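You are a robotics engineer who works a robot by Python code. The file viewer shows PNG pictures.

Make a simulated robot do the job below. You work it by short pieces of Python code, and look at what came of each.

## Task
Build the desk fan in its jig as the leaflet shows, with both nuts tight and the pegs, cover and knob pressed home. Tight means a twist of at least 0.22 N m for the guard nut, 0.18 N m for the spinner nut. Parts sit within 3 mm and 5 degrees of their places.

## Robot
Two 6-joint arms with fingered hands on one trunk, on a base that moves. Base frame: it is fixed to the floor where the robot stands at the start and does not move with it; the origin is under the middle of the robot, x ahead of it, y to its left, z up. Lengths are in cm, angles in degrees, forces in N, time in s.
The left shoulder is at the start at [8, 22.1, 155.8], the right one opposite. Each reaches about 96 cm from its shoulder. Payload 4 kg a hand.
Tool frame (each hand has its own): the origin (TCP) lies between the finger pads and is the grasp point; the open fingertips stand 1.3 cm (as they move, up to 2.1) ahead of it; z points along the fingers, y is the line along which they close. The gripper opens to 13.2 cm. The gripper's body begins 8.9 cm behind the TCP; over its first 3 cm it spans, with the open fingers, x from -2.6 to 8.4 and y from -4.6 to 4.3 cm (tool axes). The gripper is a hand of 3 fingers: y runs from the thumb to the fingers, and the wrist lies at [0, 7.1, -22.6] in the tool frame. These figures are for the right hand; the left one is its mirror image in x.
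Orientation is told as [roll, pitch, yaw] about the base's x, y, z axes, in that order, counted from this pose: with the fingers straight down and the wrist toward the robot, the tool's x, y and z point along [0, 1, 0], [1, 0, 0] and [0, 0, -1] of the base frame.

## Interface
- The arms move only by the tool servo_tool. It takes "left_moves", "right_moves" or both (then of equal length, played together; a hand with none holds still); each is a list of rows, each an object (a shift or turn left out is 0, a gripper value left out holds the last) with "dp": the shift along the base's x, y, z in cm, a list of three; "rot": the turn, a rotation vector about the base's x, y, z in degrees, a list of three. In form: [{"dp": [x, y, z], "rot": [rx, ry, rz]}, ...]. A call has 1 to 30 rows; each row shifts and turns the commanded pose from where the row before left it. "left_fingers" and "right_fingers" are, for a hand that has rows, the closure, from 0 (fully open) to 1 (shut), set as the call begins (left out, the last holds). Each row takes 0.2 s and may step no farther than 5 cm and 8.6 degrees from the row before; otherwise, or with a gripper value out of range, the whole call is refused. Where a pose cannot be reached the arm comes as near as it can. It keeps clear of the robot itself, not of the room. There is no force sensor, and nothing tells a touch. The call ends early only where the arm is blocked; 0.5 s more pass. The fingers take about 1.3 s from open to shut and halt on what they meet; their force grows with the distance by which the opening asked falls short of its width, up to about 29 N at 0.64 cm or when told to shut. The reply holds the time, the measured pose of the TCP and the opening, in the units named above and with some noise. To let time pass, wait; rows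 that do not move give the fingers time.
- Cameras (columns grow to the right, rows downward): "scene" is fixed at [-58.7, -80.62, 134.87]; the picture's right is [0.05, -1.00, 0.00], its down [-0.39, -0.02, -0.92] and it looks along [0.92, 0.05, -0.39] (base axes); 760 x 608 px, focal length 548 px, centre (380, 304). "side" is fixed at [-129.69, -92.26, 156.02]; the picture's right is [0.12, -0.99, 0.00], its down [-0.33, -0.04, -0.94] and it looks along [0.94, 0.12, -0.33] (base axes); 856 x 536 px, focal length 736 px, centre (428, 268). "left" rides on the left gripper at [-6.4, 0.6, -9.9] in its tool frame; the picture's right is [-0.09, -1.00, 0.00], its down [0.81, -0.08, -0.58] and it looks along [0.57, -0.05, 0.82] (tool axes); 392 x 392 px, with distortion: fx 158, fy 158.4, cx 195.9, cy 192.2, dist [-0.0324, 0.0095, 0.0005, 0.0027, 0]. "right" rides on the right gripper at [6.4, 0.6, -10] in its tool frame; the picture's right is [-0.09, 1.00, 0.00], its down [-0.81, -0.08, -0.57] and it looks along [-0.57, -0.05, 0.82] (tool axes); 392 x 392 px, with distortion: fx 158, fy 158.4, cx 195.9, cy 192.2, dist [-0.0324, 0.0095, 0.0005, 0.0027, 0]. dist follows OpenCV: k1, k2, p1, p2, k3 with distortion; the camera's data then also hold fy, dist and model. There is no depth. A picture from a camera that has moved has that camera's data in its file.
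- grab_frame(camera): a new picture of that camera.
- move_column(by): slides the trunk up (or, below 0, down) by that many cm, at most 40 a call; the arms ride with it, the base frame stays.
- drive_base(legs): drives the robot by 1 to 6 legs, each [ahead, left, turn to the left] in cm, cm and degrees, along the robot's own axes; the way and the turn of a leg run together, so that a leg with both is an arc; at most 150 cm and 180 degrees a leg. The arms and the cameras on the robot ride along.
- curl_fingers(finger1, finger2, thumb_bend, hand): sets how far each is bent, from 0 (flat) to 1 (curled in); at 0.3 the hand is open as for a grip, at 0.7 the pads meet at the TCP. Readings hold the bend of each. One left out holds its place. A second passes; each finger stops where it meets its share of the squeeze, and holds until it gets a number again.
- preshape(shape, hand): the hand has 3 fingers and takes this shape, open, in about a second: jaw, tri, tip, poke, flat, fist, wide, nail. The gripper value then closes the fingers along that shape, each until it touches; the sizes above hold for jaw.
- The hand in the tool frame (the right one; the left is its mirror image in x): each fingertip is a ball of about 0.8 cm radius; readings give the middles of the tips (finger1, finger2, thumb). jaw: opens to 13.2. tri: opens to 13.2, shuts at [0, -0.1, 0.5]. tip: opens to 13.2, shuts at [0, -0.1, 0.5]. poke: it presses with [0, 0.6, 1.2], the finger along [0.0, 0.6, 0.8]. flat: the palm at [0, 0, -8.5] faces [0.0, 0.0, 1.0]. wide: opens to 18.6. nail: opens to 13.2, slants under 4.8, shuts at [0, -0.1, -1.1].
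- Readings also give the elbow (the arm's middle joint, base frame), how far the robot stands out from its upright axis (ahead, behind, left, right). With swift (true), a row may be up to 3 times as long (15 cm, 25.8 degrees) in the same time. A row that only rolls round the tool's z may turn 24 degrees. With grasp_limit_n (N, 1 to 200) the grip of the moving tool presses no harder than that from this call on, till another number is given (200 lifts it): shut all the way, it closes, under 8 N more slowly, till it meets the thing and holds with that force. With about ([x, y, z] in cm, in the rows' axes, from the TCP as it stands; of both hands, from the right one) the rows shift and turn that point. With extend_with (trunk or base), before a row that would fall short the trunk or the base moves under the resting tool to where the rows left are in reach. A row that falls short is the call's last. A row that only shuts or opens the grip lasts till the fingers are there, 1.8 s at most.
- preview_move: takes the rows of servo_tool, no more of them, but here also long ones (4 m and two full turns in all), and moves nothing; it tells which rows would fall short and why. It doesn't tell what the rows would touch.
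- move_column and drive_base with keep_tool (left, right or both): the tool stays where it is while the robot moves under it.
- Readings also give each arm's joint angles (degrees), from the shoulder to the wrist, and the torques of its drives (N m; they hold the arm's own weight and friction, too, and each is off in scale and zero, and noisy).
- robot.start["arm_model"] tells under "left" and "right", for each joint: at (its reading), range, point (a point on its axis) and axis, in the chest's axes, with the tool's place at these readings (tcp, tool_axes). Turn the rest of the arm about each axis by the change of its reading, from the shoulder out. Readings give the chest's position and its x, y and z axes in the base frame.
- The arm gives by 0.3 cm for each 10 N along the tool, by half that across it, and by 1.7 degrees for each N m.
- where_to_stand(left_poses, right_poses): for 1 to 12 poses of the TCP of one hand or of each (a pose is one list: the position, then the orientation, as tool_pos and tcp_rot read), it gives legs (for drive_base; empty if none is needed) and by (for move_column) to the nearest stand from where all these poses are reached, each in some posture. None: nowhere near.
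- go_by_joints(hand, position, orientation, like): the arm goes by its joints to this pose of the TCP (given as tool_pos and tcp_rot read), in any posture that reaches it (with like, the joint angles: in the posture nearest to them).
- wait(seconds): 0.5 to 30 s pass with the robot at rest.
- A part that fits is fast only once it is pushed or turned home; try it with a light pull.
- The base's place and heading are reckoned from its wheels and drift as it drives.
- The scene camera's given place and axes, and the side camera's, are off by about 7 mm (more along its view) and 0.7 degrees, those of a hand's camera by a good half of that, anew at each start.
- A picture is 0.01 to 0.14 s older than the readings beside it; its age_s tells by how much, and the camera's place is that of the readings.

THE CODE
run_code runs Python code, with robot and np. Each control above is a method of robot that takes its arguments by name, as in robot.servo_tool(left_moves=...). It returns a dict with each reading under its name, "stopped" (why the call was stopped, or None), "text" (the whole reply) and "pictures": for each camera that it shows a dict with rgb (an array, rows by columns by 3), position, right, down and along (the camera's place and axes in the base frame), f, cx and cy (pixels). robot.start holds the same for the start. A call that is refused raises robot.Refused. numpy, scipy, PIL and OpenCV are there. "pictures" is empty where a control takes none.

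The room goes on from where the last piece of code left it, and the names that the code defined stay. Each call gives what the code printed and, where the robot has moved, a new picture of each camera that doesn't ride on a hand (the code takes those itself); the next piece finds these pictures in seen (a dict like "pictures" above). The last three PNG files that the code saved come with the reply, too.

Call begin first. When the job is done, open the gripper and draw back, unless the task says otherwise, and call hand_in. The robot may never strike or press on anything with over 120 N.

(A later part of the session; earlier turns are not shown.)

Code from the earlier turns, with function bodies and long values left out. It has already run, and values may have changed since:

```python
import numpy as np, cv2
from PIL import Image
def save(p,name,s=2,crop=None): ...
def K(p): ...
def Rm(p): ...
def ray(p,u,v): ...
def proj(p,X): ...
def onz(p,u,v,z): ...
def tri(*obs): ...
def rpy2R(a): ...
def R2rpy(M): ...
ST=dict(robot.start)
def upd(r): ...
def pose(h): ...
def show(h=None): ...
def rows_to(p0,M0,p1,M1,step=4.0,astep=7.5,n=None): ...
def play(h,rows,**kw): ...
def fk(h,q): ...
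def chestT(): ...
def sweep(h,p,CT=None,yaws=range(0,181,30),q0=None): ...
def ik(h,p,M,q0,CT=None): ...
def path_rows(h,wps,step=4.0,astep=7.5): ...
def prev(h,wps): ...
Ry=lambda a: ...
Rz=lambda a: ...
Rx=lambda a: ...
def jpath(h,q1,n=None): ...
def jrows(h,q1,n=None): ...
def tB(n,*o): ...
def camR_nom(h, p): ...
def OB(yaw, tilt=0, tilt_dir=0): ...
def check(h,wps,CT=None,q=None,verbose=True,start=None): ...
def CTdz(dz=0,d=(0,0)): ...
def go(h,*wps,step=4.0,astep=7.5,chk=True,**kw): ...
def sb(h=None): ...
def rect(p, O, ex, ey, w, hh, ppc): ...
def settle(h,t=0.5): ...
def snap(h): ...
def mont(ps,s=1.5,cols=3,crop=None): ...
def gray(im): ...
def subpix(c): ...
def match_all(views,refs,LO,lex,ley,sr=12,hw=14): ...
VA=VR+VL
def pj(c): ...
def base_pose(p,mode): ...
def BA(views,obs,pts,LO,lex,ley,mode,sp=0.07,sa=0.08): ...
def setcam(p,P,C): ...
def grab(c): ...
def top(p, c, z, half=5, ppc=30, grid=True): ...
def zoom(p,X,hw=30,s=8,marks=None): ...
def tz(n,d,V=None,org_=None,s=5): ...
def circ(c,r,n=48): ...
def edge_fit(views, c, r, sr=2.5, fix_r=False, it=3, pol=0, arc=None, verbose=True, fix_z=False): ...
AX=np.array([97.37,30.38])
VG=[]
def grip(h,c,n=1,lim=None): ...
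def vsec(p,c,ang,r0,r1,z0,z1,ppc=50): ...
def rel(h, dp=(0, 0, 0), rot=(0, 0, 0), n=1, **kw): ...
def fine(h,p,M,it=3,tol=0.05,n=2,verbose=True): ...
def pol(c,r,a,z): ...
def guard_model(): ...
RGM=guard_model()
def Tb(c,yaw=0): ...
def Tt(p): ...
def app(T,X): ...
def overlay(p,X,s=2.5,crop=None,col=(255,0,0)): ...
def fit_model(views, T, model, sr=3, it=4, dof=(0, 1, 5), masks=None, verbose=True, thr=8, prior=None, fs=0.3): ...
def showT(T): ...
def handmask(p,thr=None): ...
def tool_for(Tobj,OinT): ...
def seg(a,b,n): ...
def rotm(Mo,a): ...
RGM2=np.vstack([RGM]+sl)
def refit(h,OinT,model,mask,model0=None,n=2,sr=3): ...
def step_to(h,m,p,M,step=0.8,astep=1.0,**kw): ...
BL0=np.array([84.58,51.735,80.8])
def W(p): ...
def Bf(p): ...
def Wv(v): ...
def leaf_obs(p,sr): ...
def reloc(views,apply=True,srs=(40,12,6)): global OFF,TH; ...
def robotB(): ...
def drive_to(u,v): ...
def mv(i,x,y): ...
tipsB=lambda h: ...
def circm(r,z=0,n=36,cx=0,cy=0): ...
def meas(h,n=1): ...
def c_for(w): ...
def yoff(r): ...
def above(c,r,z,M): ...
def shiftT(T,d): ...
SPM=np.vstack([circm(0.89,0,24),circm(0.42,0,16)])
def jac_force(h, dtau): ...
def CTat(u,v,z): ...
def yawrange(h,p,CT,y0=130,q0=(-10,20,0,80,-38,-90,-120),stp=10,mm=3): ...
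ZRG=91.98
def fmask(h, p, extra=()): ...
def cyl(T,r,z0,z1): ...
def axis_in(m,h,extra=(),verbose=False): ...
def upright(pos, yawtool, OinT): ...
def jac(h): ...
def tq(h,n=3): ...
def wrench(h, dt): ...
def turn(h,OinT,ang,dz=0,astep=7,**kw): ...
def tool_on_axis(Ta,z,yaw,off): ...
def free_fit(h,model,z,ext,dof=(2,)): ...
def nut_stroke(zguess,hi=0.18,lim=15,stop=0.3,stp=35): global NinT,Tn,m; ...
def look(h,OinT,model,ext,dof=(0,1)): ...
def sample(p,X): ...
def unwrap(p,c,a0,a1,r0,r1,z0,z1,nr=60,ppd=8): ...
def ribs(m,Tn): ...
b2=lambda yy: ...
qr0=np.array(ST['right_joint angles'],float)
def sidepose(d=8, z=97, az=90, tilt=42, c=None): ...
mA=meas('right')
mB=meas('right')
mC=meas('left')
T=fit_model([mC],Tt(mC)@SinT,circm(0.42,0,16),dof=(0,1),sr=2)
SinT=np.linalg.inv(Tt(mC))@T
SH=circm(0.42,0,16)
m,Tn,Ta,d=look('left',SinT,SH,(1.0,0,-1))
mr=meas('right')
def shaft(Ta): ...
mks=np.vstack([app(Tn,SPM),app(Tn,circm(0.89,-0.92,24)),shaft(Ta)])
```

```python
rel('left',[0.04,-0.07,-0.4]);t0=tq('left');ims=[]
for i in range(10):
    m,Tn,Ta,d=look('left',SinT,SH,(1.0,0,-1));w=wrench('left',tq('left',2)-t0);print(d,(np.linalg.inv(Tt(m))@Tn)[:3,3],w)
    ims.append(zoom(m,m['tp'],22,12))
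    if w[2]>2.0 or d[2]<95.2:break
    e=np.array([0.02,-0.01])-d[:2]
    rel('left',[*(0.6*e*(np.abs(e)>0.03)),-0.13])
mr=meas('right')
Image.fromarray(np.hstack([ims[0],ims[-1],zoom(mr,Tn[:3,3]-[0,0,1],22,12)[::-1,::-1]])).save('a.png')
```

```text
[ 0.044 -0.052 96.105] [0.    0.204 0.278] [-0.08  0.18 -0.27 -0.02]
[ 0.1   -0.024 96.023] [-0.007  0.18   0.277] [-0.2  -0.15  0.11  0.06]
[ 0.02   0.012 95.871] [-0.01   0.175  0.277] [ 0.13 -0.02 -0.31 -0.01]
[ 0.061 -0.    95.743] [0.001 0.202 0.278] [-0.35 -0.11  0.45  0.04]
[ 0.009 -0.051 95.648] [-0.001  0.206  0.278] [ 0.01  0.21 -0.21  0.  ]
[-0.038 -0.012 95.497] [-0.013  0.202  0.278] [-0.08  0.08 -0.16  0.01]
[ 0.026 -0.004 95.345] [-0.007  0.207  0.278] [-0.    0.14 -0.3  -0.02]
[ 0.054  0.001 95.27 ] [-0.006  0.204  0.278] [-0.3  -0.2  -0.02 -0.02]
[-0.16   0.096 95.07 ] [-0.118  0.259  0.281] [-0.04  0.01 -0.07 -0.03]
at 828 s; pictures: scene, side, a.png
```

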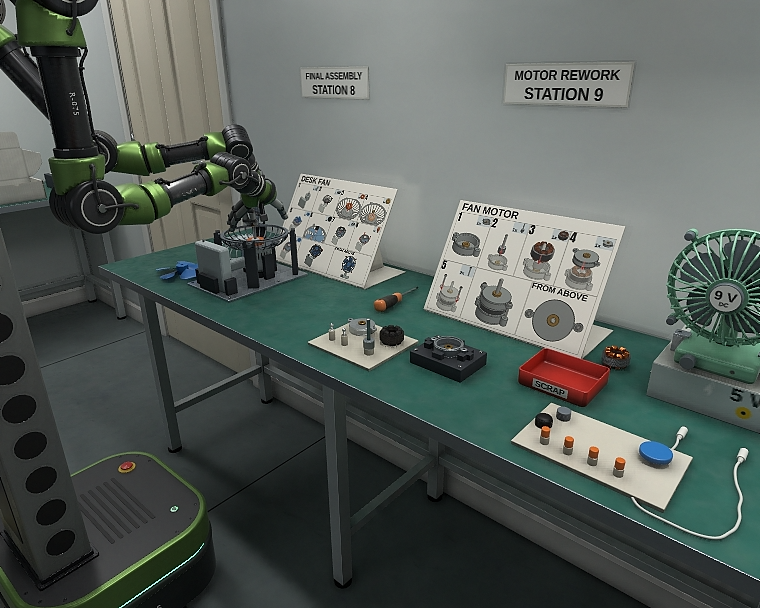

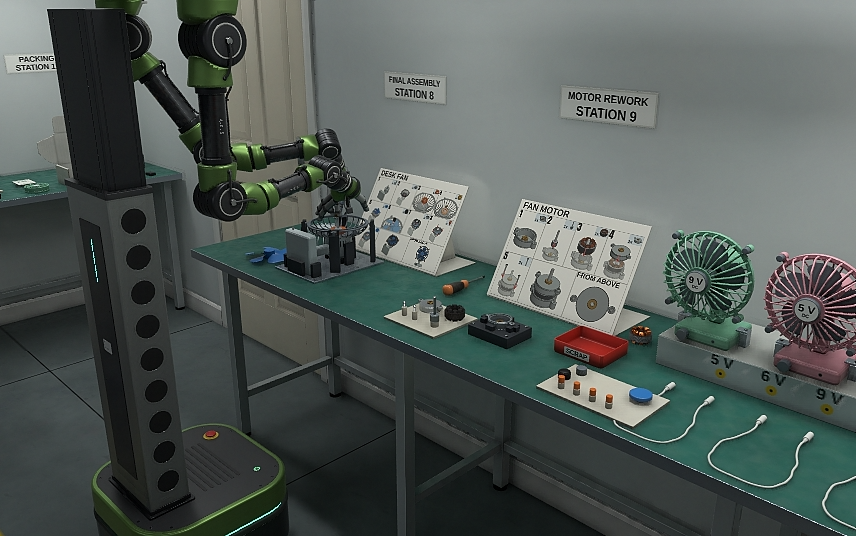

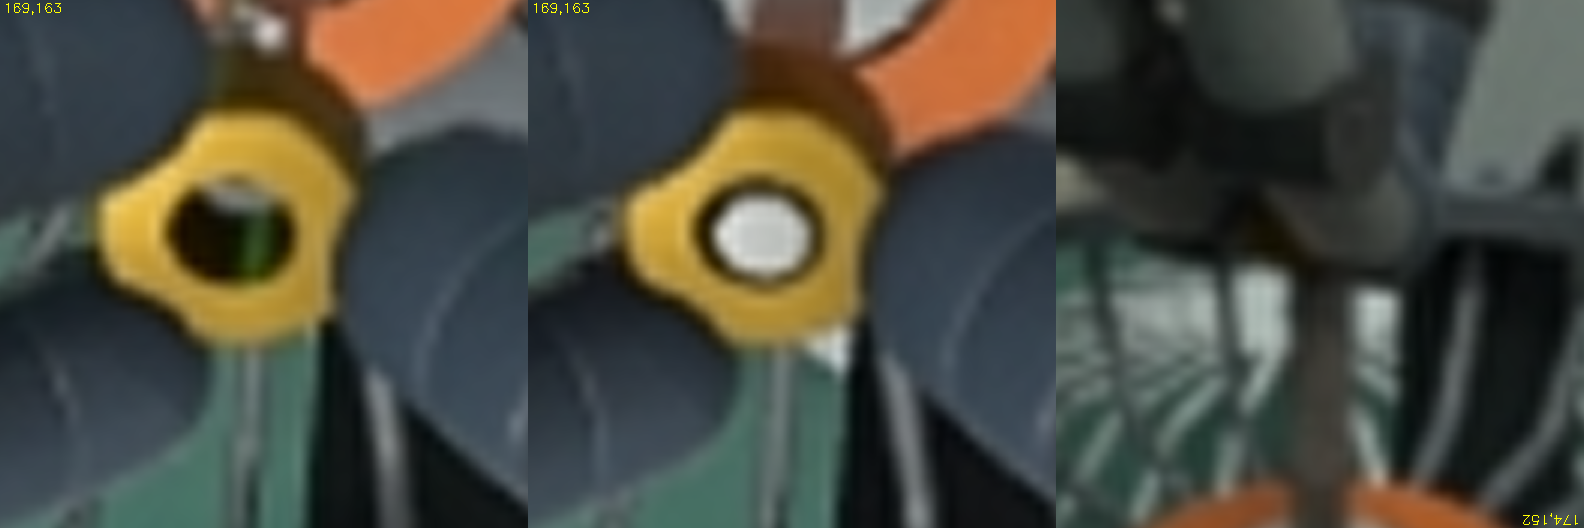

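```python
for i in range(4):
    rel('left',[0,0,-0.85],n=3);w=wrench('left',tq('left',2)-t0);print(Bf(pose('left')[0]),w)
    if w[2]>3:break
for i in range(5):
    if w[2]>1.8:break
    rel('left',[0,0,-0.12]);w=wrench('left',tq('left',3)-t0);print(Bf(pose('left')[0]),w)
rel('left',[0,0,0.05])
grip('left',c_for(3.6));settle('left');ma=meas('left')
rel('left',[0,0,7],n=6);mb=meas('left');mr=meas('right')
edge_fit([mb,mr,ma],[*AX,91.25],0.88,sr=2)
Image.fromarray(np.hstack([zoom(ma,W([*AX,91]),30,9),zoom(mb,W([*AX,91]),30,9),zoom(mr,W([*AX,92]),30,9)[::-1,::-1]])).save('a.png')
```

```text
[97.675 30.39  94.555] [ 0.44 -0.12 -0.29  0.04]
[97.663 30.47  93.745] [ 0.44 -1.03  0.6  -0.02]
[97.654 30.513 92.755] [ 1.5 -2.1  0.7  0. ]
[97.636 30.487 91.905] [ 0.19 -0.95 -0.23 -0.01]
[97.63  30.495 91.965] [ 1.15 -1.28  0.63  0.03]
[97.63  30.431 91.745] [ 0.06 -0.63  0.65 -0.03]
[97.478 30.412 91.665] [ 0.65  0.06 -0.42  0.02]
[97.607 30.476 91.485] [ 0.98 -1.27  0.73  0.  ]
[97.594 30.492 91.425] [-0.02 -0.72  0.27  0.02]
circle [97.494 30.513 91.234  0.888] n 167 med 0.34
at 853 s; pictures: scene, side, a.png
```

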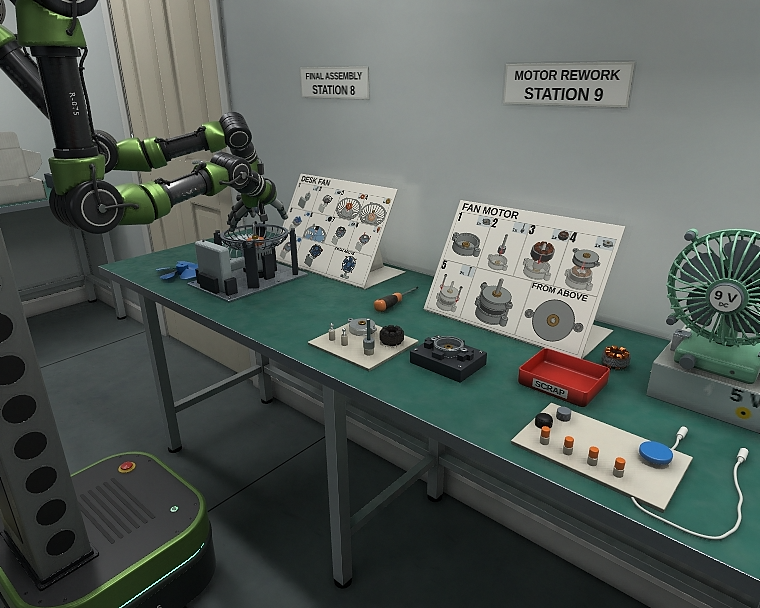

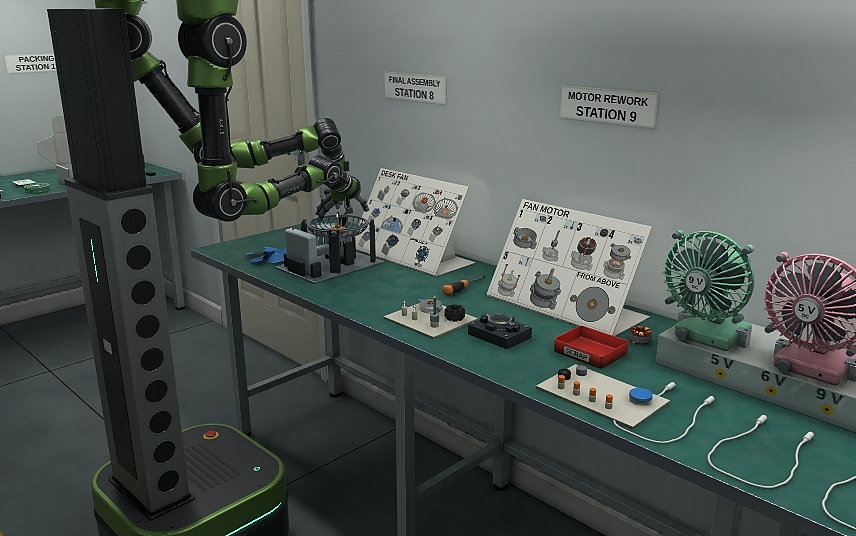

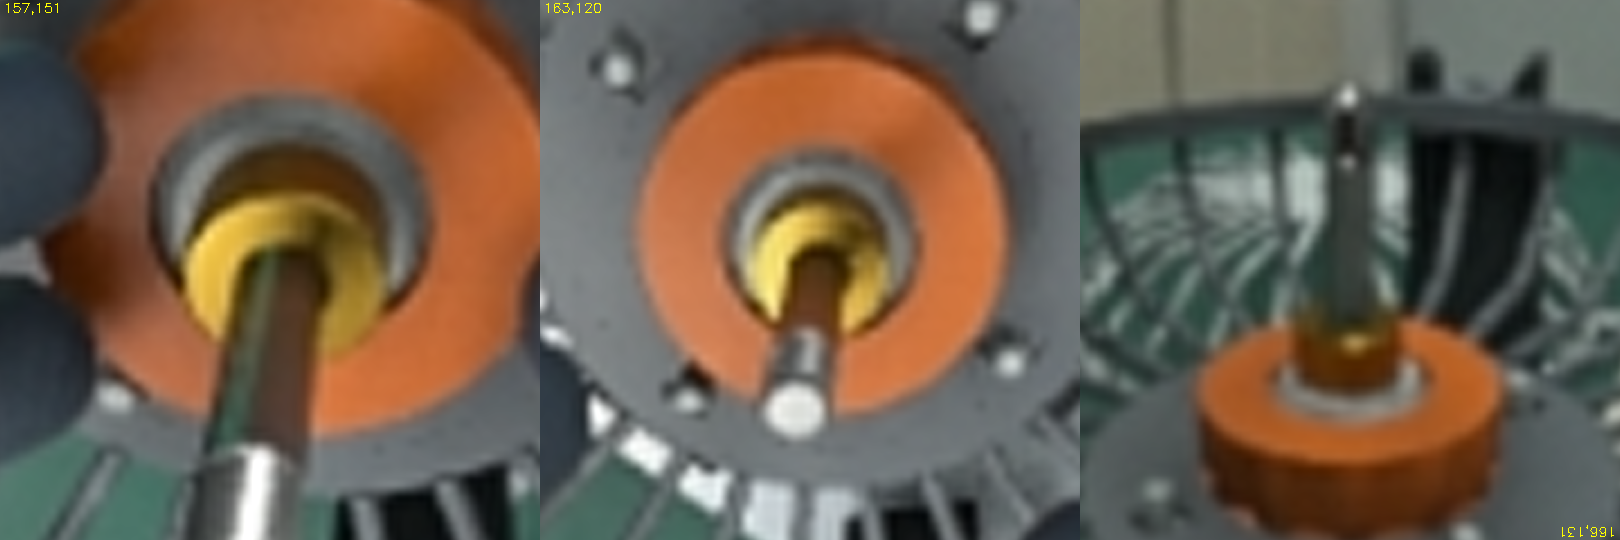

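```python
rel('left',[0,0,2.5]);grip('left',c_for(5.0))
go('left',(W([88,52,100]),OB(-140)))
VB2=[]
for p,o in [([84.6,52.5,88],(-140,0)),([84.6,51.8,84],(-110,0)),([84.6,51.8,84],(-165,0))]:
    go('left',(W(p),OB(*o)));VB2.append(meas('left'))
bh=edge_fit(VB2,BL0,1.77,sr=3);edge_fit(VB2,bh[:3],0.43,sr=1.5)
Image.fromarray(mont([zoom(p,W(bh[:3]-[0,0,1]),60,5) for p in VB2]+[top(p,bh[:2],80.2,6,50) for p in VB2],1,3)).save('a.png')
```

```text
circle [84.574 51.851 81.021  1.749] n 214 med 0.27
circle [84.577 51.845 81.057  0.4  ] n 216 med 0.25
at 863 s; pictures: scene, side, a.png
```

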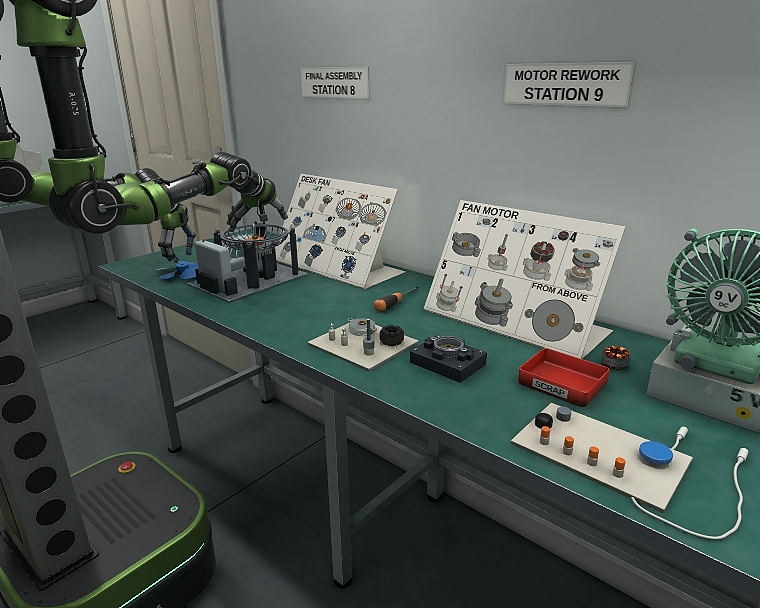

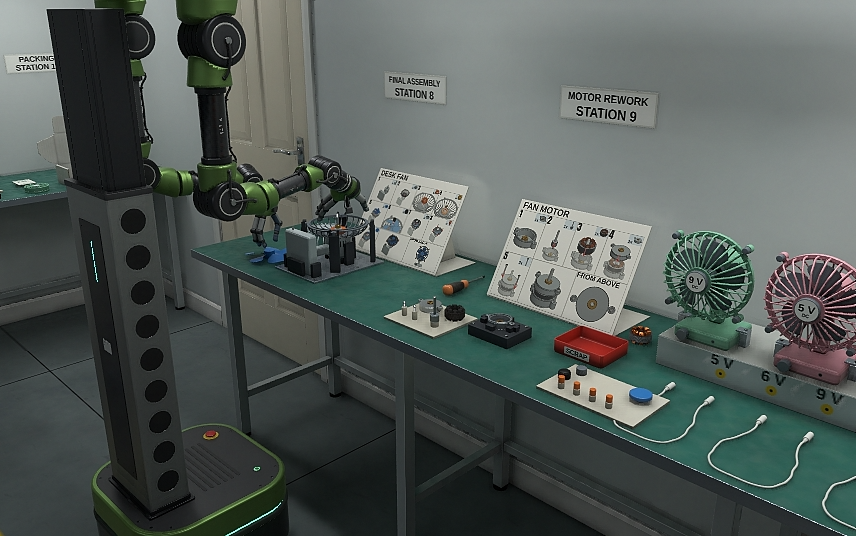

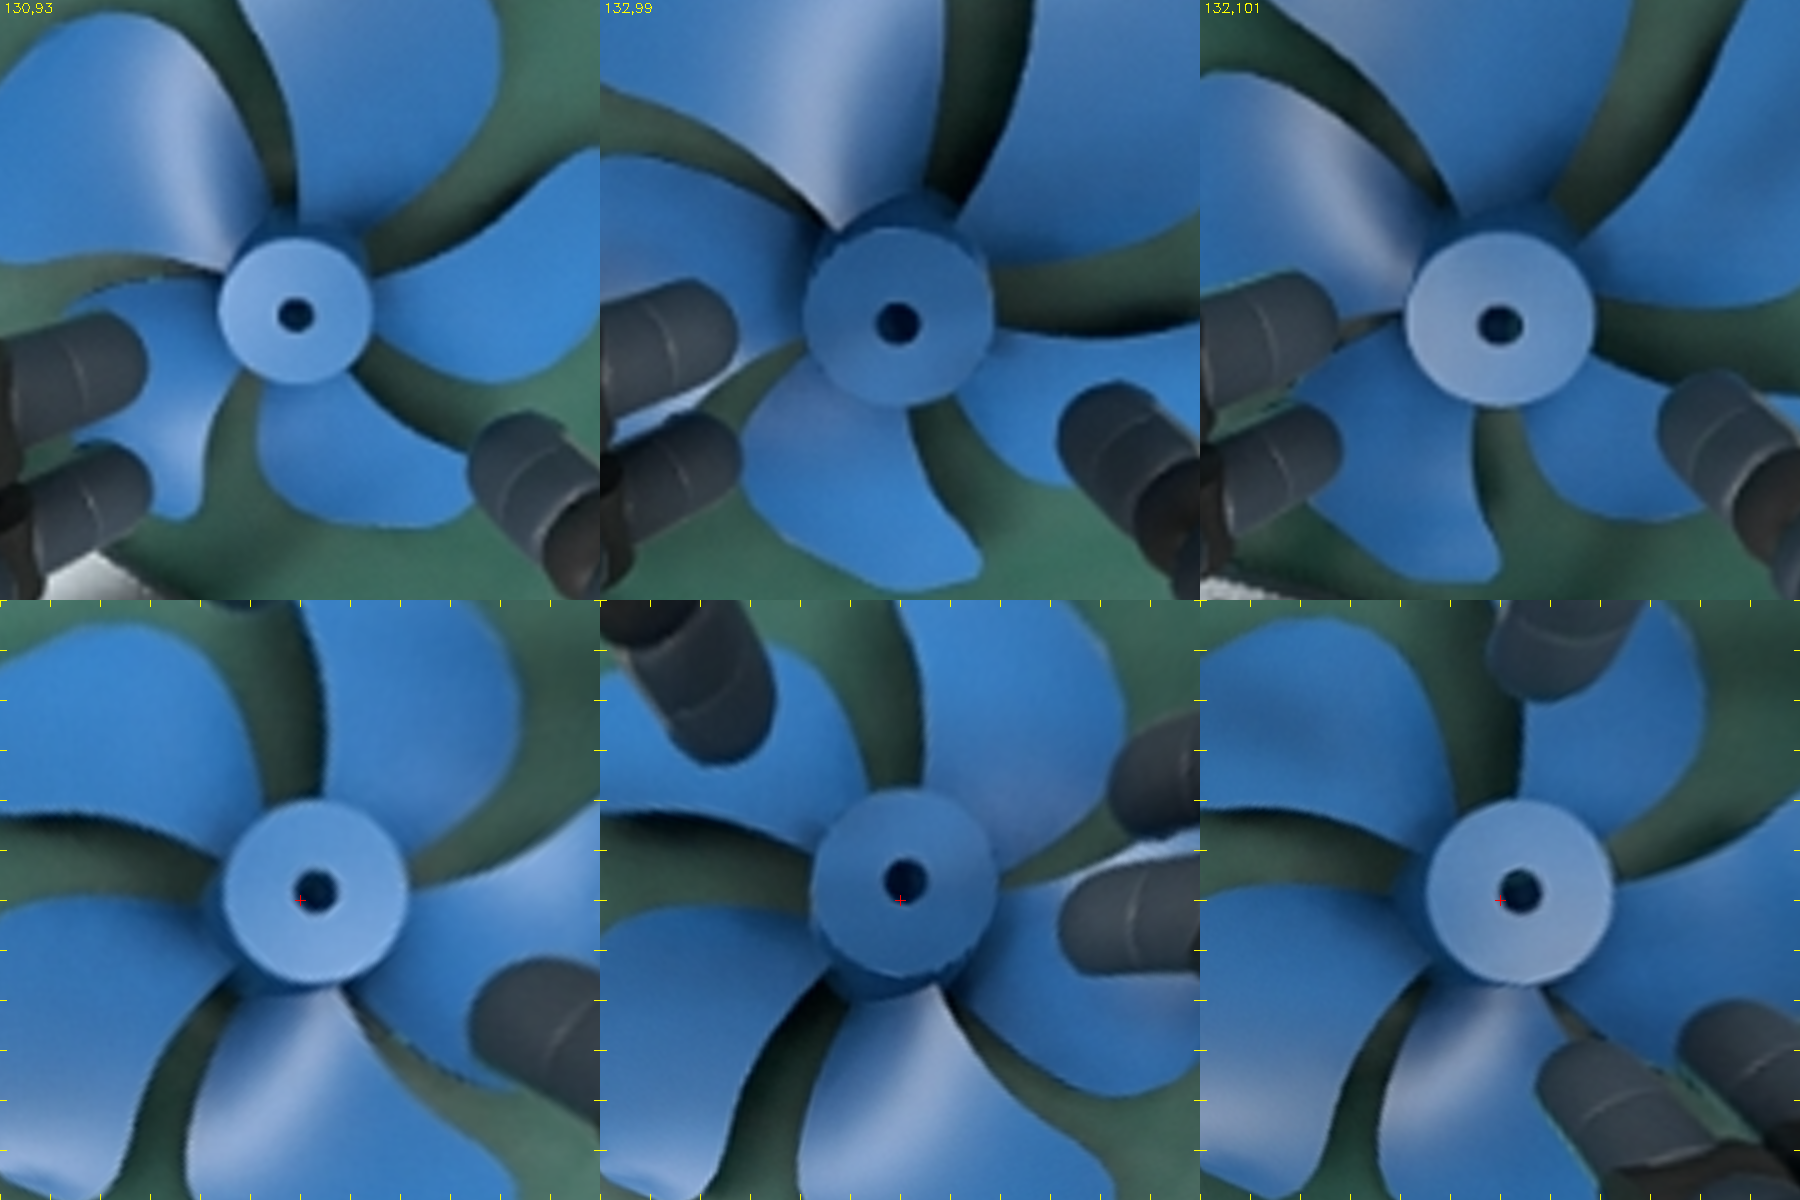

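```python
BLM=np.vstack([circm(1.77,0,40),circm(0.41,0,16)])
c=np.array([84.58,51.82,80.87]);M=OB(-159);grip('left',c_for(4.5))
go('left',(above(c,1.77,83,M),M));m=meas('left')
Tb_=fit_model([m],Tb(c),BLM,dof=(0,1,2));c=showT(Tb_)[0]
step_to('left',m,above(c,1.77,c[2]+0.8,M),M);t0=tq('left');m=meas('left');Tb_=fit_model([m],Tb_,BLM,dof=(0,1,2));c=showT(Tb_)[0]
step_to('left',m,above(c,1.77,c[2]+0.02,M),M,step=0.3);print(wrench('left',tq('left')-t0));m0=meas('left');Tb_=fit_model([m0],Tb_,BLM,dof=(0,1,2))
BinT=np.linalg.inv(Tt(m0))@Tb_;print(BinT[:3,3])
grip('left',1.0,lim=12);m1=meas('left');print(ST['left_opening'],ST['left_fingertips'],wrench('left',tq('left')-t0))
rel('left',[0,0,2.4],n=4);m2=meas('left');print(ST['left_opening'],ST['left_fingertips'])
Image.fromarray(mont([zoom(m,m['tp'],70,4,app(Tt(m)@BinT,BLM)) for m in(m0,m1,m2)],1,3)).save('a.png')
```

```text
fit (array([84.63, 51.77, 80.87]), array([0., 0., 0.])) n 56 med 0.03
fit (array([84.61, 51.74, 80.77]), array([0., 0., 0.])) n 56 med 0.01
[-0.86 -0.11  1.64  0.01]
fit (array([84.67, 51.77, 80.82]), array([0., 0., 0.])) n 56 med 0.01
[-0.023  0.082  0.016]
2.77 [[-1.23, 2.36, 0.46], [1.22, 2.22, 0.53], [0.04, -2.13, 0.43]] [-0.14 -0.07  0.09 -0.01]
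2.77 [[-1.23, 2.36, 0.46], [1.22, 2.22, 0.53], [0.04, -2.13, 0.43]]
at 877 s; pictures: scene, side, a.png
```

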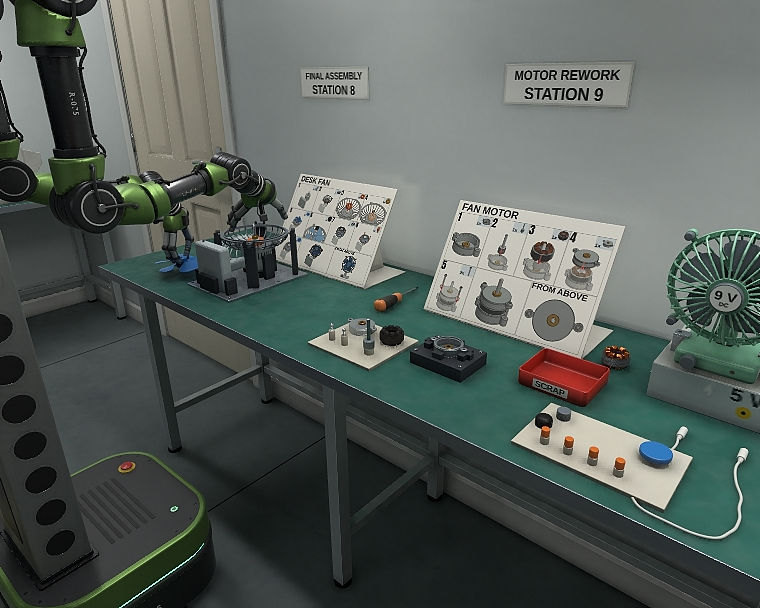

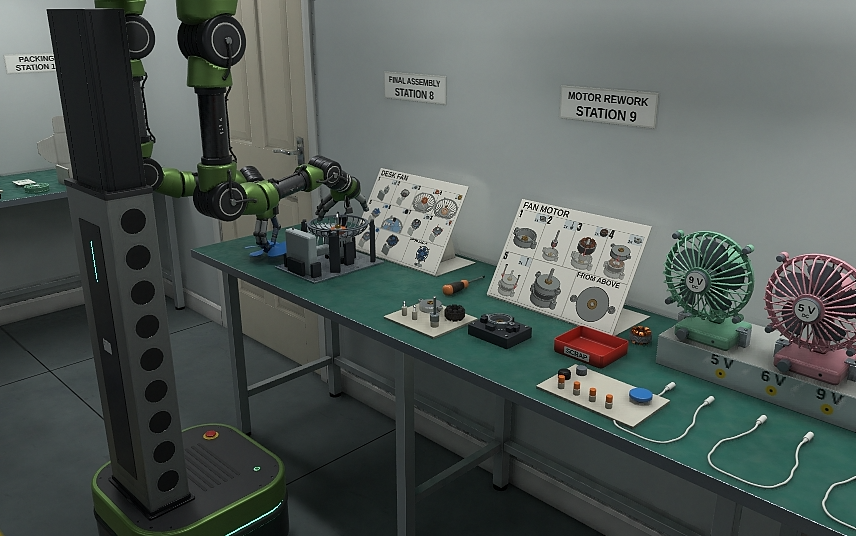

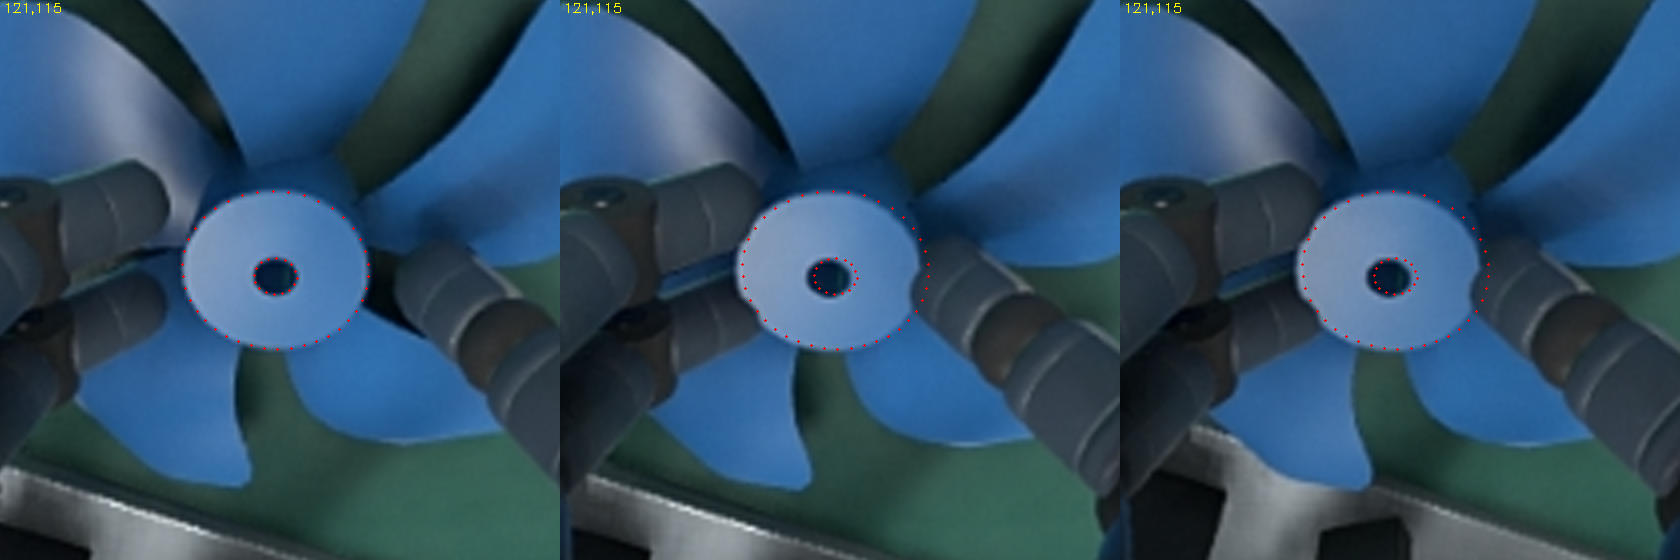

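```python
T=fit_model([m2],Tt(m2)@shiftT(BinT,[0,0.13,0]),BLM,dof=(0,1),sr=2);BinT=np.linalg.inv(Tt(m2))@T;print(BinT[:3,3],BinT[:3,2])
def bluemask(p):
    im=p['rgb'].astype(int);b=(im[...,2]>im[...,1]+12)&(im[...,2]>im[...,0]+25)
    return cv2.dilate(b.astype(np.uint8),np.ones((7,7),np.uint8))>0
def axis_in(m,h,extra=(),verbose=False):
    return fit_model([m],Tb([*AX,ZRG],-0.95),RGM2,sr=2.5,dof=(0,1,2,5),masks=[fmask(h,m,extra)|bluemask(m)],verbose=verbose)
go('left',upright(W([85,52,101]),-159,BinT),upright(W([*AX,101]),-155,BinT),step=2.5,astep=3)
m,Tn,Ta,d=look('left',BinT,BLM,(1.9,0,-2.7));print(d,showT(Ta),(np.linalg.inv(Tt(m))@Tn)[:3,3]);reloc([m],False)
step_to('left',m,*upright(Ta[:3,3]+[0,0,98.4-ZRG],-155,BinT))
m,Tn,Ta,d=look('left',BinT,BLM,(1.9,0,-2.7));print(d,showT(Ta),(np.linalg.inv(Tt(m))@Tn)[:3,3]);reloc([m],False)
mr=meas('right');Tar=axis_in(mr,'right');Tnr=shiftT(Tn,Tar[:3,3]-Ta[:3,3])
Image.fromarray(np.hstack([overlay(m,np.vstack([app(Tn,BLM),app(Ta,RGM)]),2.1)[:800,:800],zoom(mr,Tn[:3,3]-[0,0,2],50,8,np.vstack([cyl(Tnr,1.77,0,-2.72),shaft(Tar)]))[::-1,::-1]])).save('a.png')
```

```text
fit (array([84.59, 51.68, 83.12]), array([-0.01,  0.07, -0.02])) n 52 med 0.23
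[0.022 0.206 0.016] [ 0.003  0.007 -1.   ]
[ -0.058   0.01  101.15 ] (array([97.43, 30.37, 91.94]), array([ 0.  ,  0.  , -1.03])) [0.028 0.137 0.015]
reloc n [70] med 0.05 axis shift [ 0.032 -0.    -0.006] dTH 0.03
[ 0.02  -0.039 98.314] (array([97.42, 30.31, 92.03]), array([ 0.  ,  0.  , -0.95])) [0.015 0.182 0.016]
reloc n [66] med 0.05 axis shift [ 0.015 -0.047  0.063] dTH -0.02
at 884 s; pictures: scene, side, a.png
```

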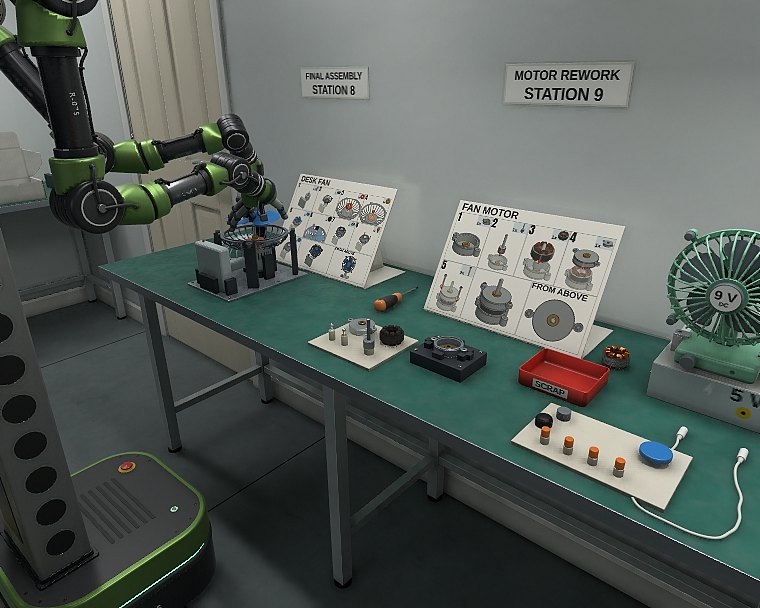

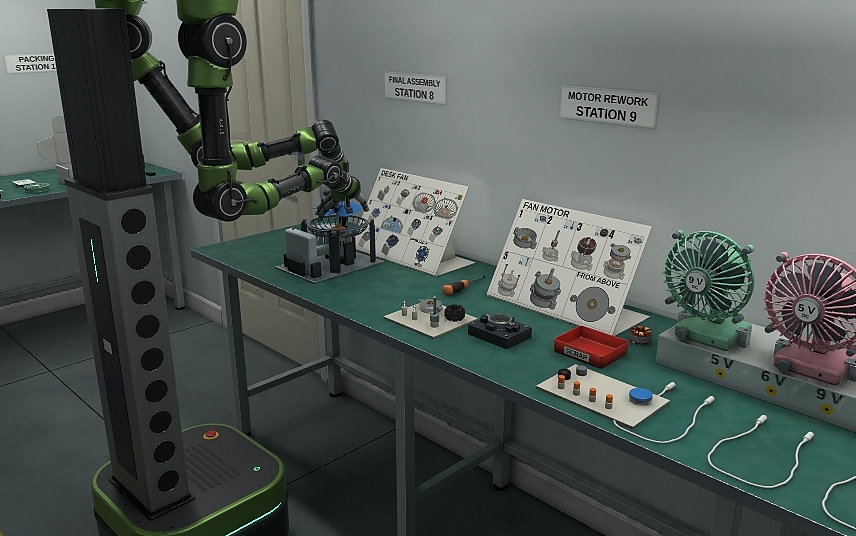

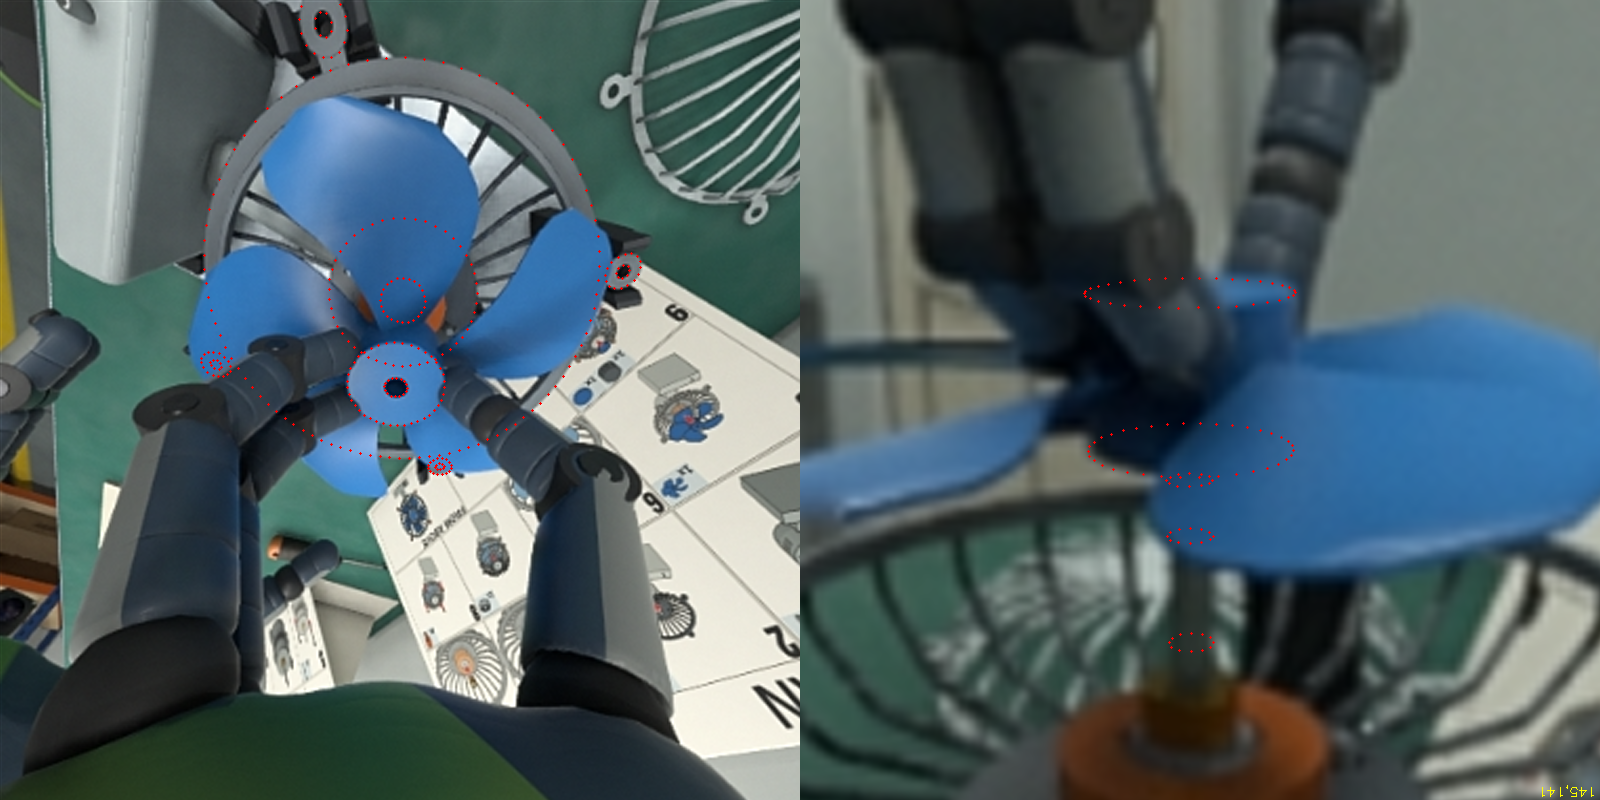

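```python
rel('left',[0.0,0.02,-0.35]);t0=tq('left')
for i in range(14):
    m,Tn,Ta,d=look('left',BinT,BLM,(1.9,0,-2.7));w=wrench('left',tq('left',2)-t0);print(d,(np.linalg.inv(Tt(m))@Tn)[:3,3],w)
    if w[2]>2.0 or d[2]<96.9:break
    e=np.array([0.02,-0.01])-d[:2]
    rel('left',[*(0.5*e*(np.abs(e)>0.03)),-0.13])
if w[2]<2:
    for i in range(12):
        z=Bf(pose('left')[0])[2];rel('left',[0,0,-0.6 if z>94.9 else -0.15],n=2);w=wrench('left',tq('left',2)-t0);print(Bf(pose('left')[0]),w)
        if w[2]>2.5:break
m,Tn,Ta,d=look('left',BinT,BLM,(1.9,0,-2.7));print(d);mr=meas('right')
Image.fromarray(np.hstack([zoom(m,m['tp'],50,8),zoom(mr,Tn[:3,3]-[0,0,2],50,8)[::-1,::-1]])).save('a.png')
```

```text
[ 0.001 -0.09  98.029] [0.017 0.181 0.016] [ 0.52  0.23 -0.69 -0.02]
[ 0.035 -0.089 97.842] [0.018 0.184 0.016] [ 0.33 -0.07 -0.82 -0.06]
[ 0.017 -0.007 97.759] [0.012 0.18  0.016] [ 0.29  0.36 -0.7  -0.04]
[ 0.034 -0.031 97.669] [0.02  0.18  0.016] [ 0.39  0.06 -0.39  0.02]
[-0.067 -0.01  97.464] [0.016 0.178 0.016] [-0.04  0.44  0.15 -0.02]
[ 0.018  0.018 97.319] [0.012 0.183 0.016] [ 0.23  0.2   0.21 -0.07]
[-0.017 -0.039 97.228] [0.016 0.183 0.016] [ 0.42  0.18 -0.73 -0.04]
[ 0.03  -0.028 97.14 ] [0.018 0.183 0.016] [-0.01  0.06 -0.11 -0.05]
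[ 0.004 -0.006 96.983] [0.013 0.19  0.016] [ 0.17  0.07 -0.34 -0.07]
[ 0.048 -0.009 96.905] [0.017 0.194 0.016] [-0.48 -0.05 -0.37 -0.04]
[ 0.006  0.024 96.718] [0.011 0.193 0.016] [-0.03  0.15  0.08 -0.08]
[97.678 30.418 96.525] [-1.36  1.46  8.47 -0.05]
[ 0.068 -0.085 96.533]
at 911 s; pictures: scene, side, a.png
```

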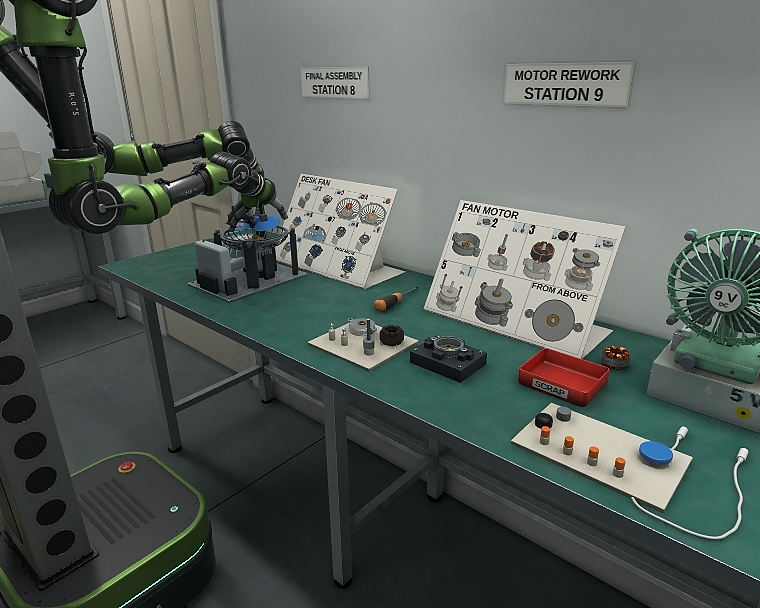

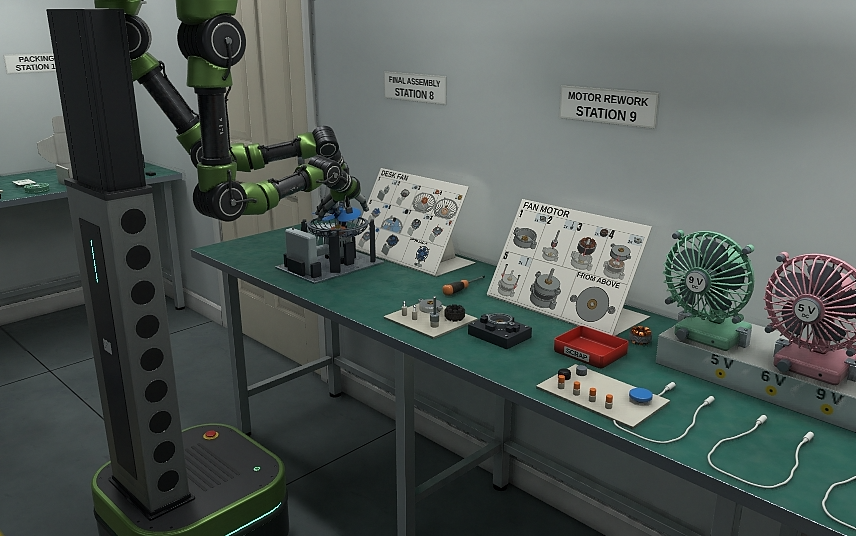

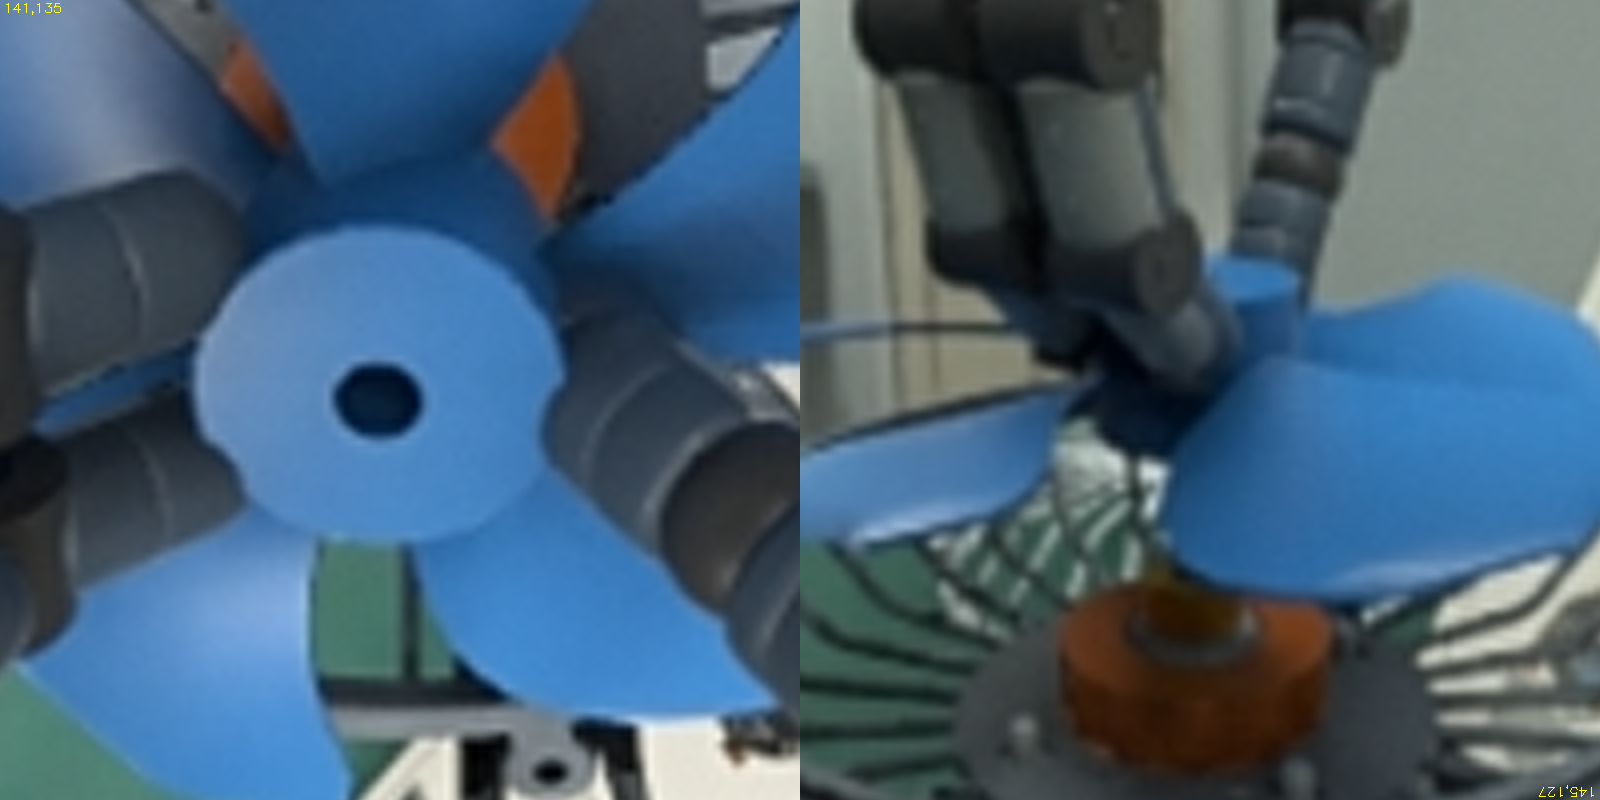

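```python
rel('left',[-0.03,0.03,0.45]);m,Tn,Ta,d=look('left',BinT,BLM,(1.9,0,-2.7));w=wrench('left',tq('left',3)-t0);print(d,(np.linalg.inv(Tt(m))@Tn)[:3,3],w)
def flat(p,c,z0,z1,hw=1.2,ppc=150):
    v=Bf(p['position'])[:2]-c;a=np.degrees(np.arctan2(v[1],v[0]))+90
    return vsec(p,c,a,-hw,hw,z0,z1,ppc)
Image.fromarray(np.hstack([flat(p,AX,90,95.6) for p in(VA[7],VA[18],VA[5],VG[4])])).save('a.png')
```

```text
[ 0.03   0.068 96.543] [-0.     0.159  0.015] [-0.06 -0.26 -0.34  0.01]
at 914 s; pictures: scene, side, a.png
```

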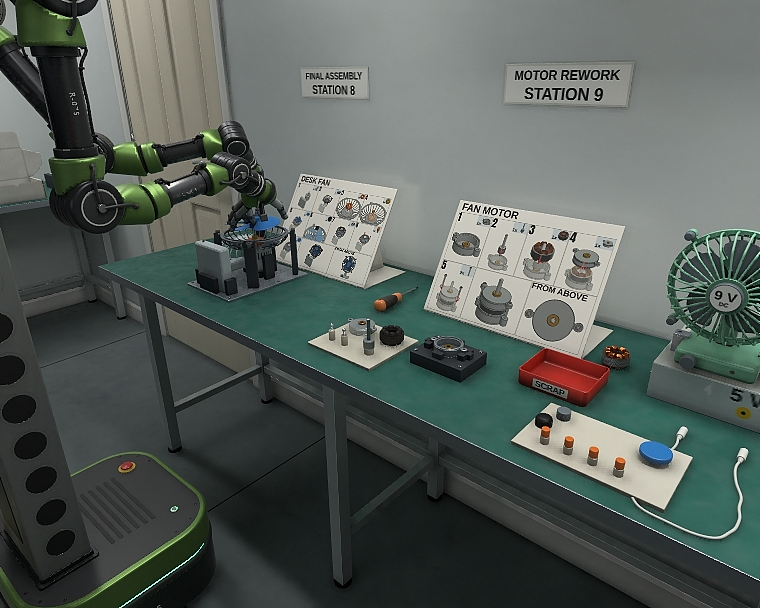

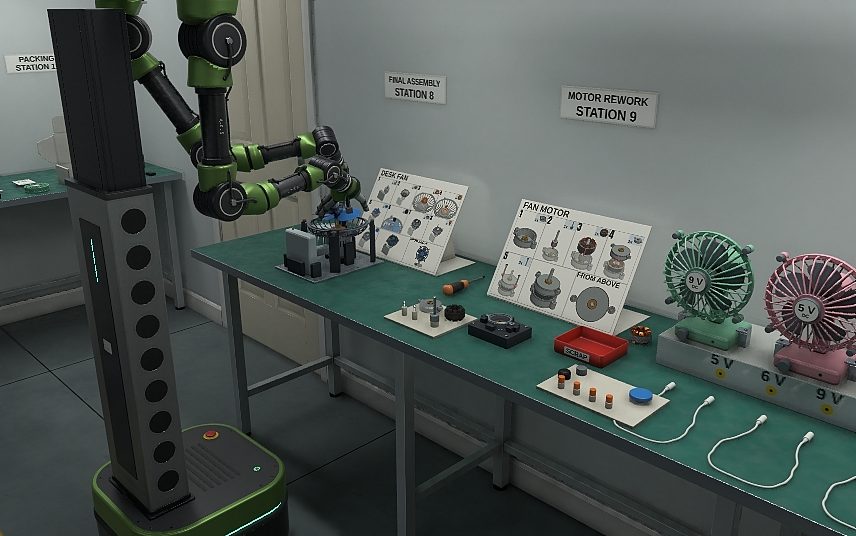

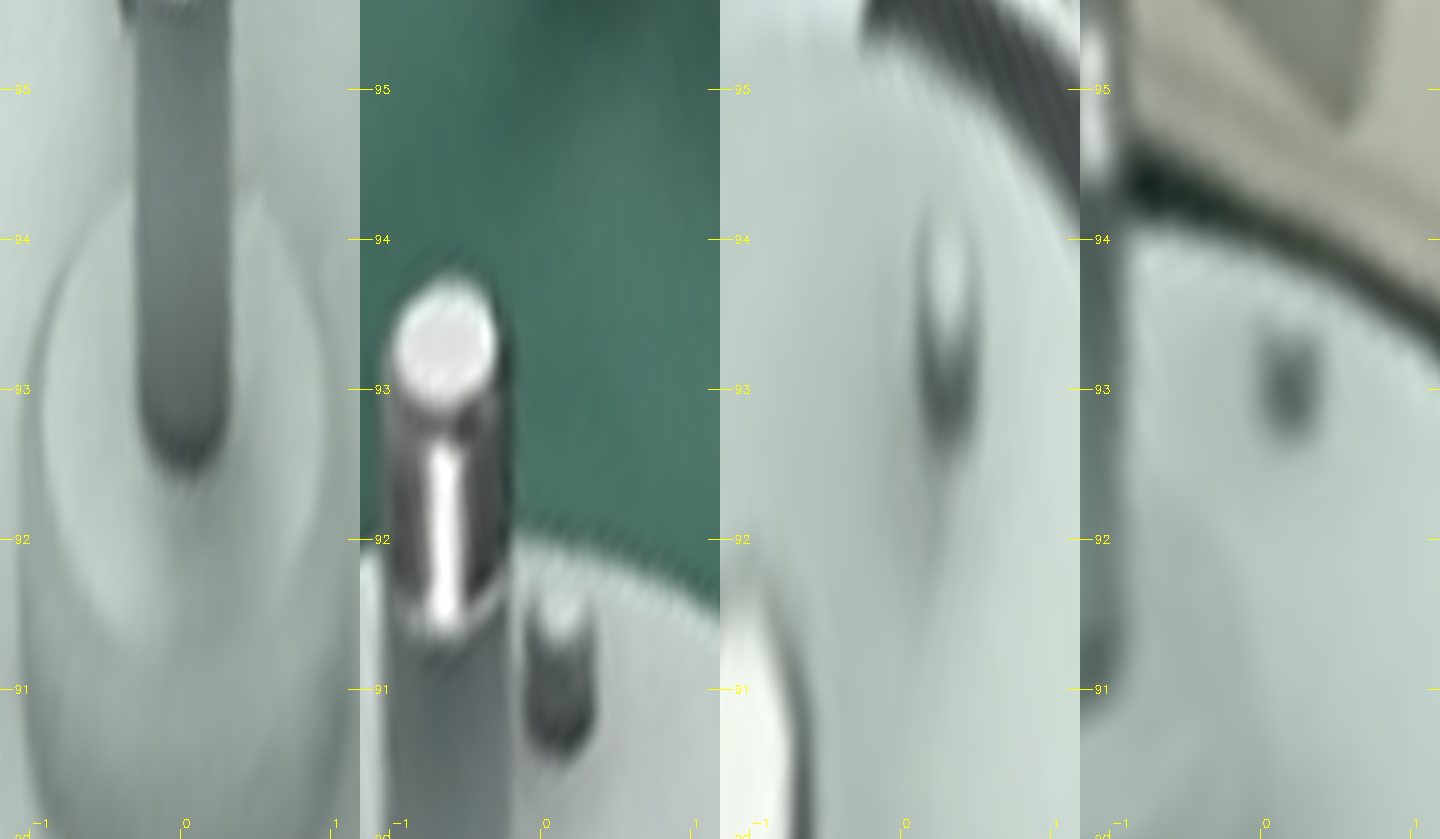

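```python
def dither(h,r,n=8,dz=0.0,turns=1):
    P=[np.zeros(2)]+[r*np.array([np.cos(a),np.sin(a)]) for a in np.arange(n*turns+1)*2*np.pi/n]+[np.zeros(2)]
    return play(h,[{'dp':Wv([*(b-a),dz/(len(P)-1)]).tolist()} for a,b in zip(P[:-1],P[1:])])
rel('left',[-0.01,-0.05,-0.15]);m,Tn,Ta,d=look('left',BinT,BLM,(1.9,0,-2.7));w=wrench('left',tq('left',3)-t0);print(d,w)
for r_ in(0.06,0.1,0.14):
    if d[2]<96.42 and w[2]<1.2:break
    dither('left',r_,dz=-0.04);m,Tn,Ta,d=look('left',BinT,BLM,(1.9,0,-2.7));w=wrench('left',tq('left',3)-t0);print(r_,d,(np.linalg.inv(Tt(m))@Tn)[:3,3],w)
```

```text
[-0.     0.012 96.444] [ 0.2   0.25 -0.29 -0.06]
0.06 [ 0.012 -0.041 96.479] [0.014 0.202 0.016] [-0.01  0.03  0.28 -0.09]
0.1 [ 0.018 -0.082 96.444] [0.011 0.203 0.016] [ 0.08  0.56 -0.48 -0.08]
0.14 [ 0.017  0.005 96.473] [0.01  0.202 0.016] [-0.07 -0.16 -0.92 -0.06]
at 929 s; pictures: scene, side
```

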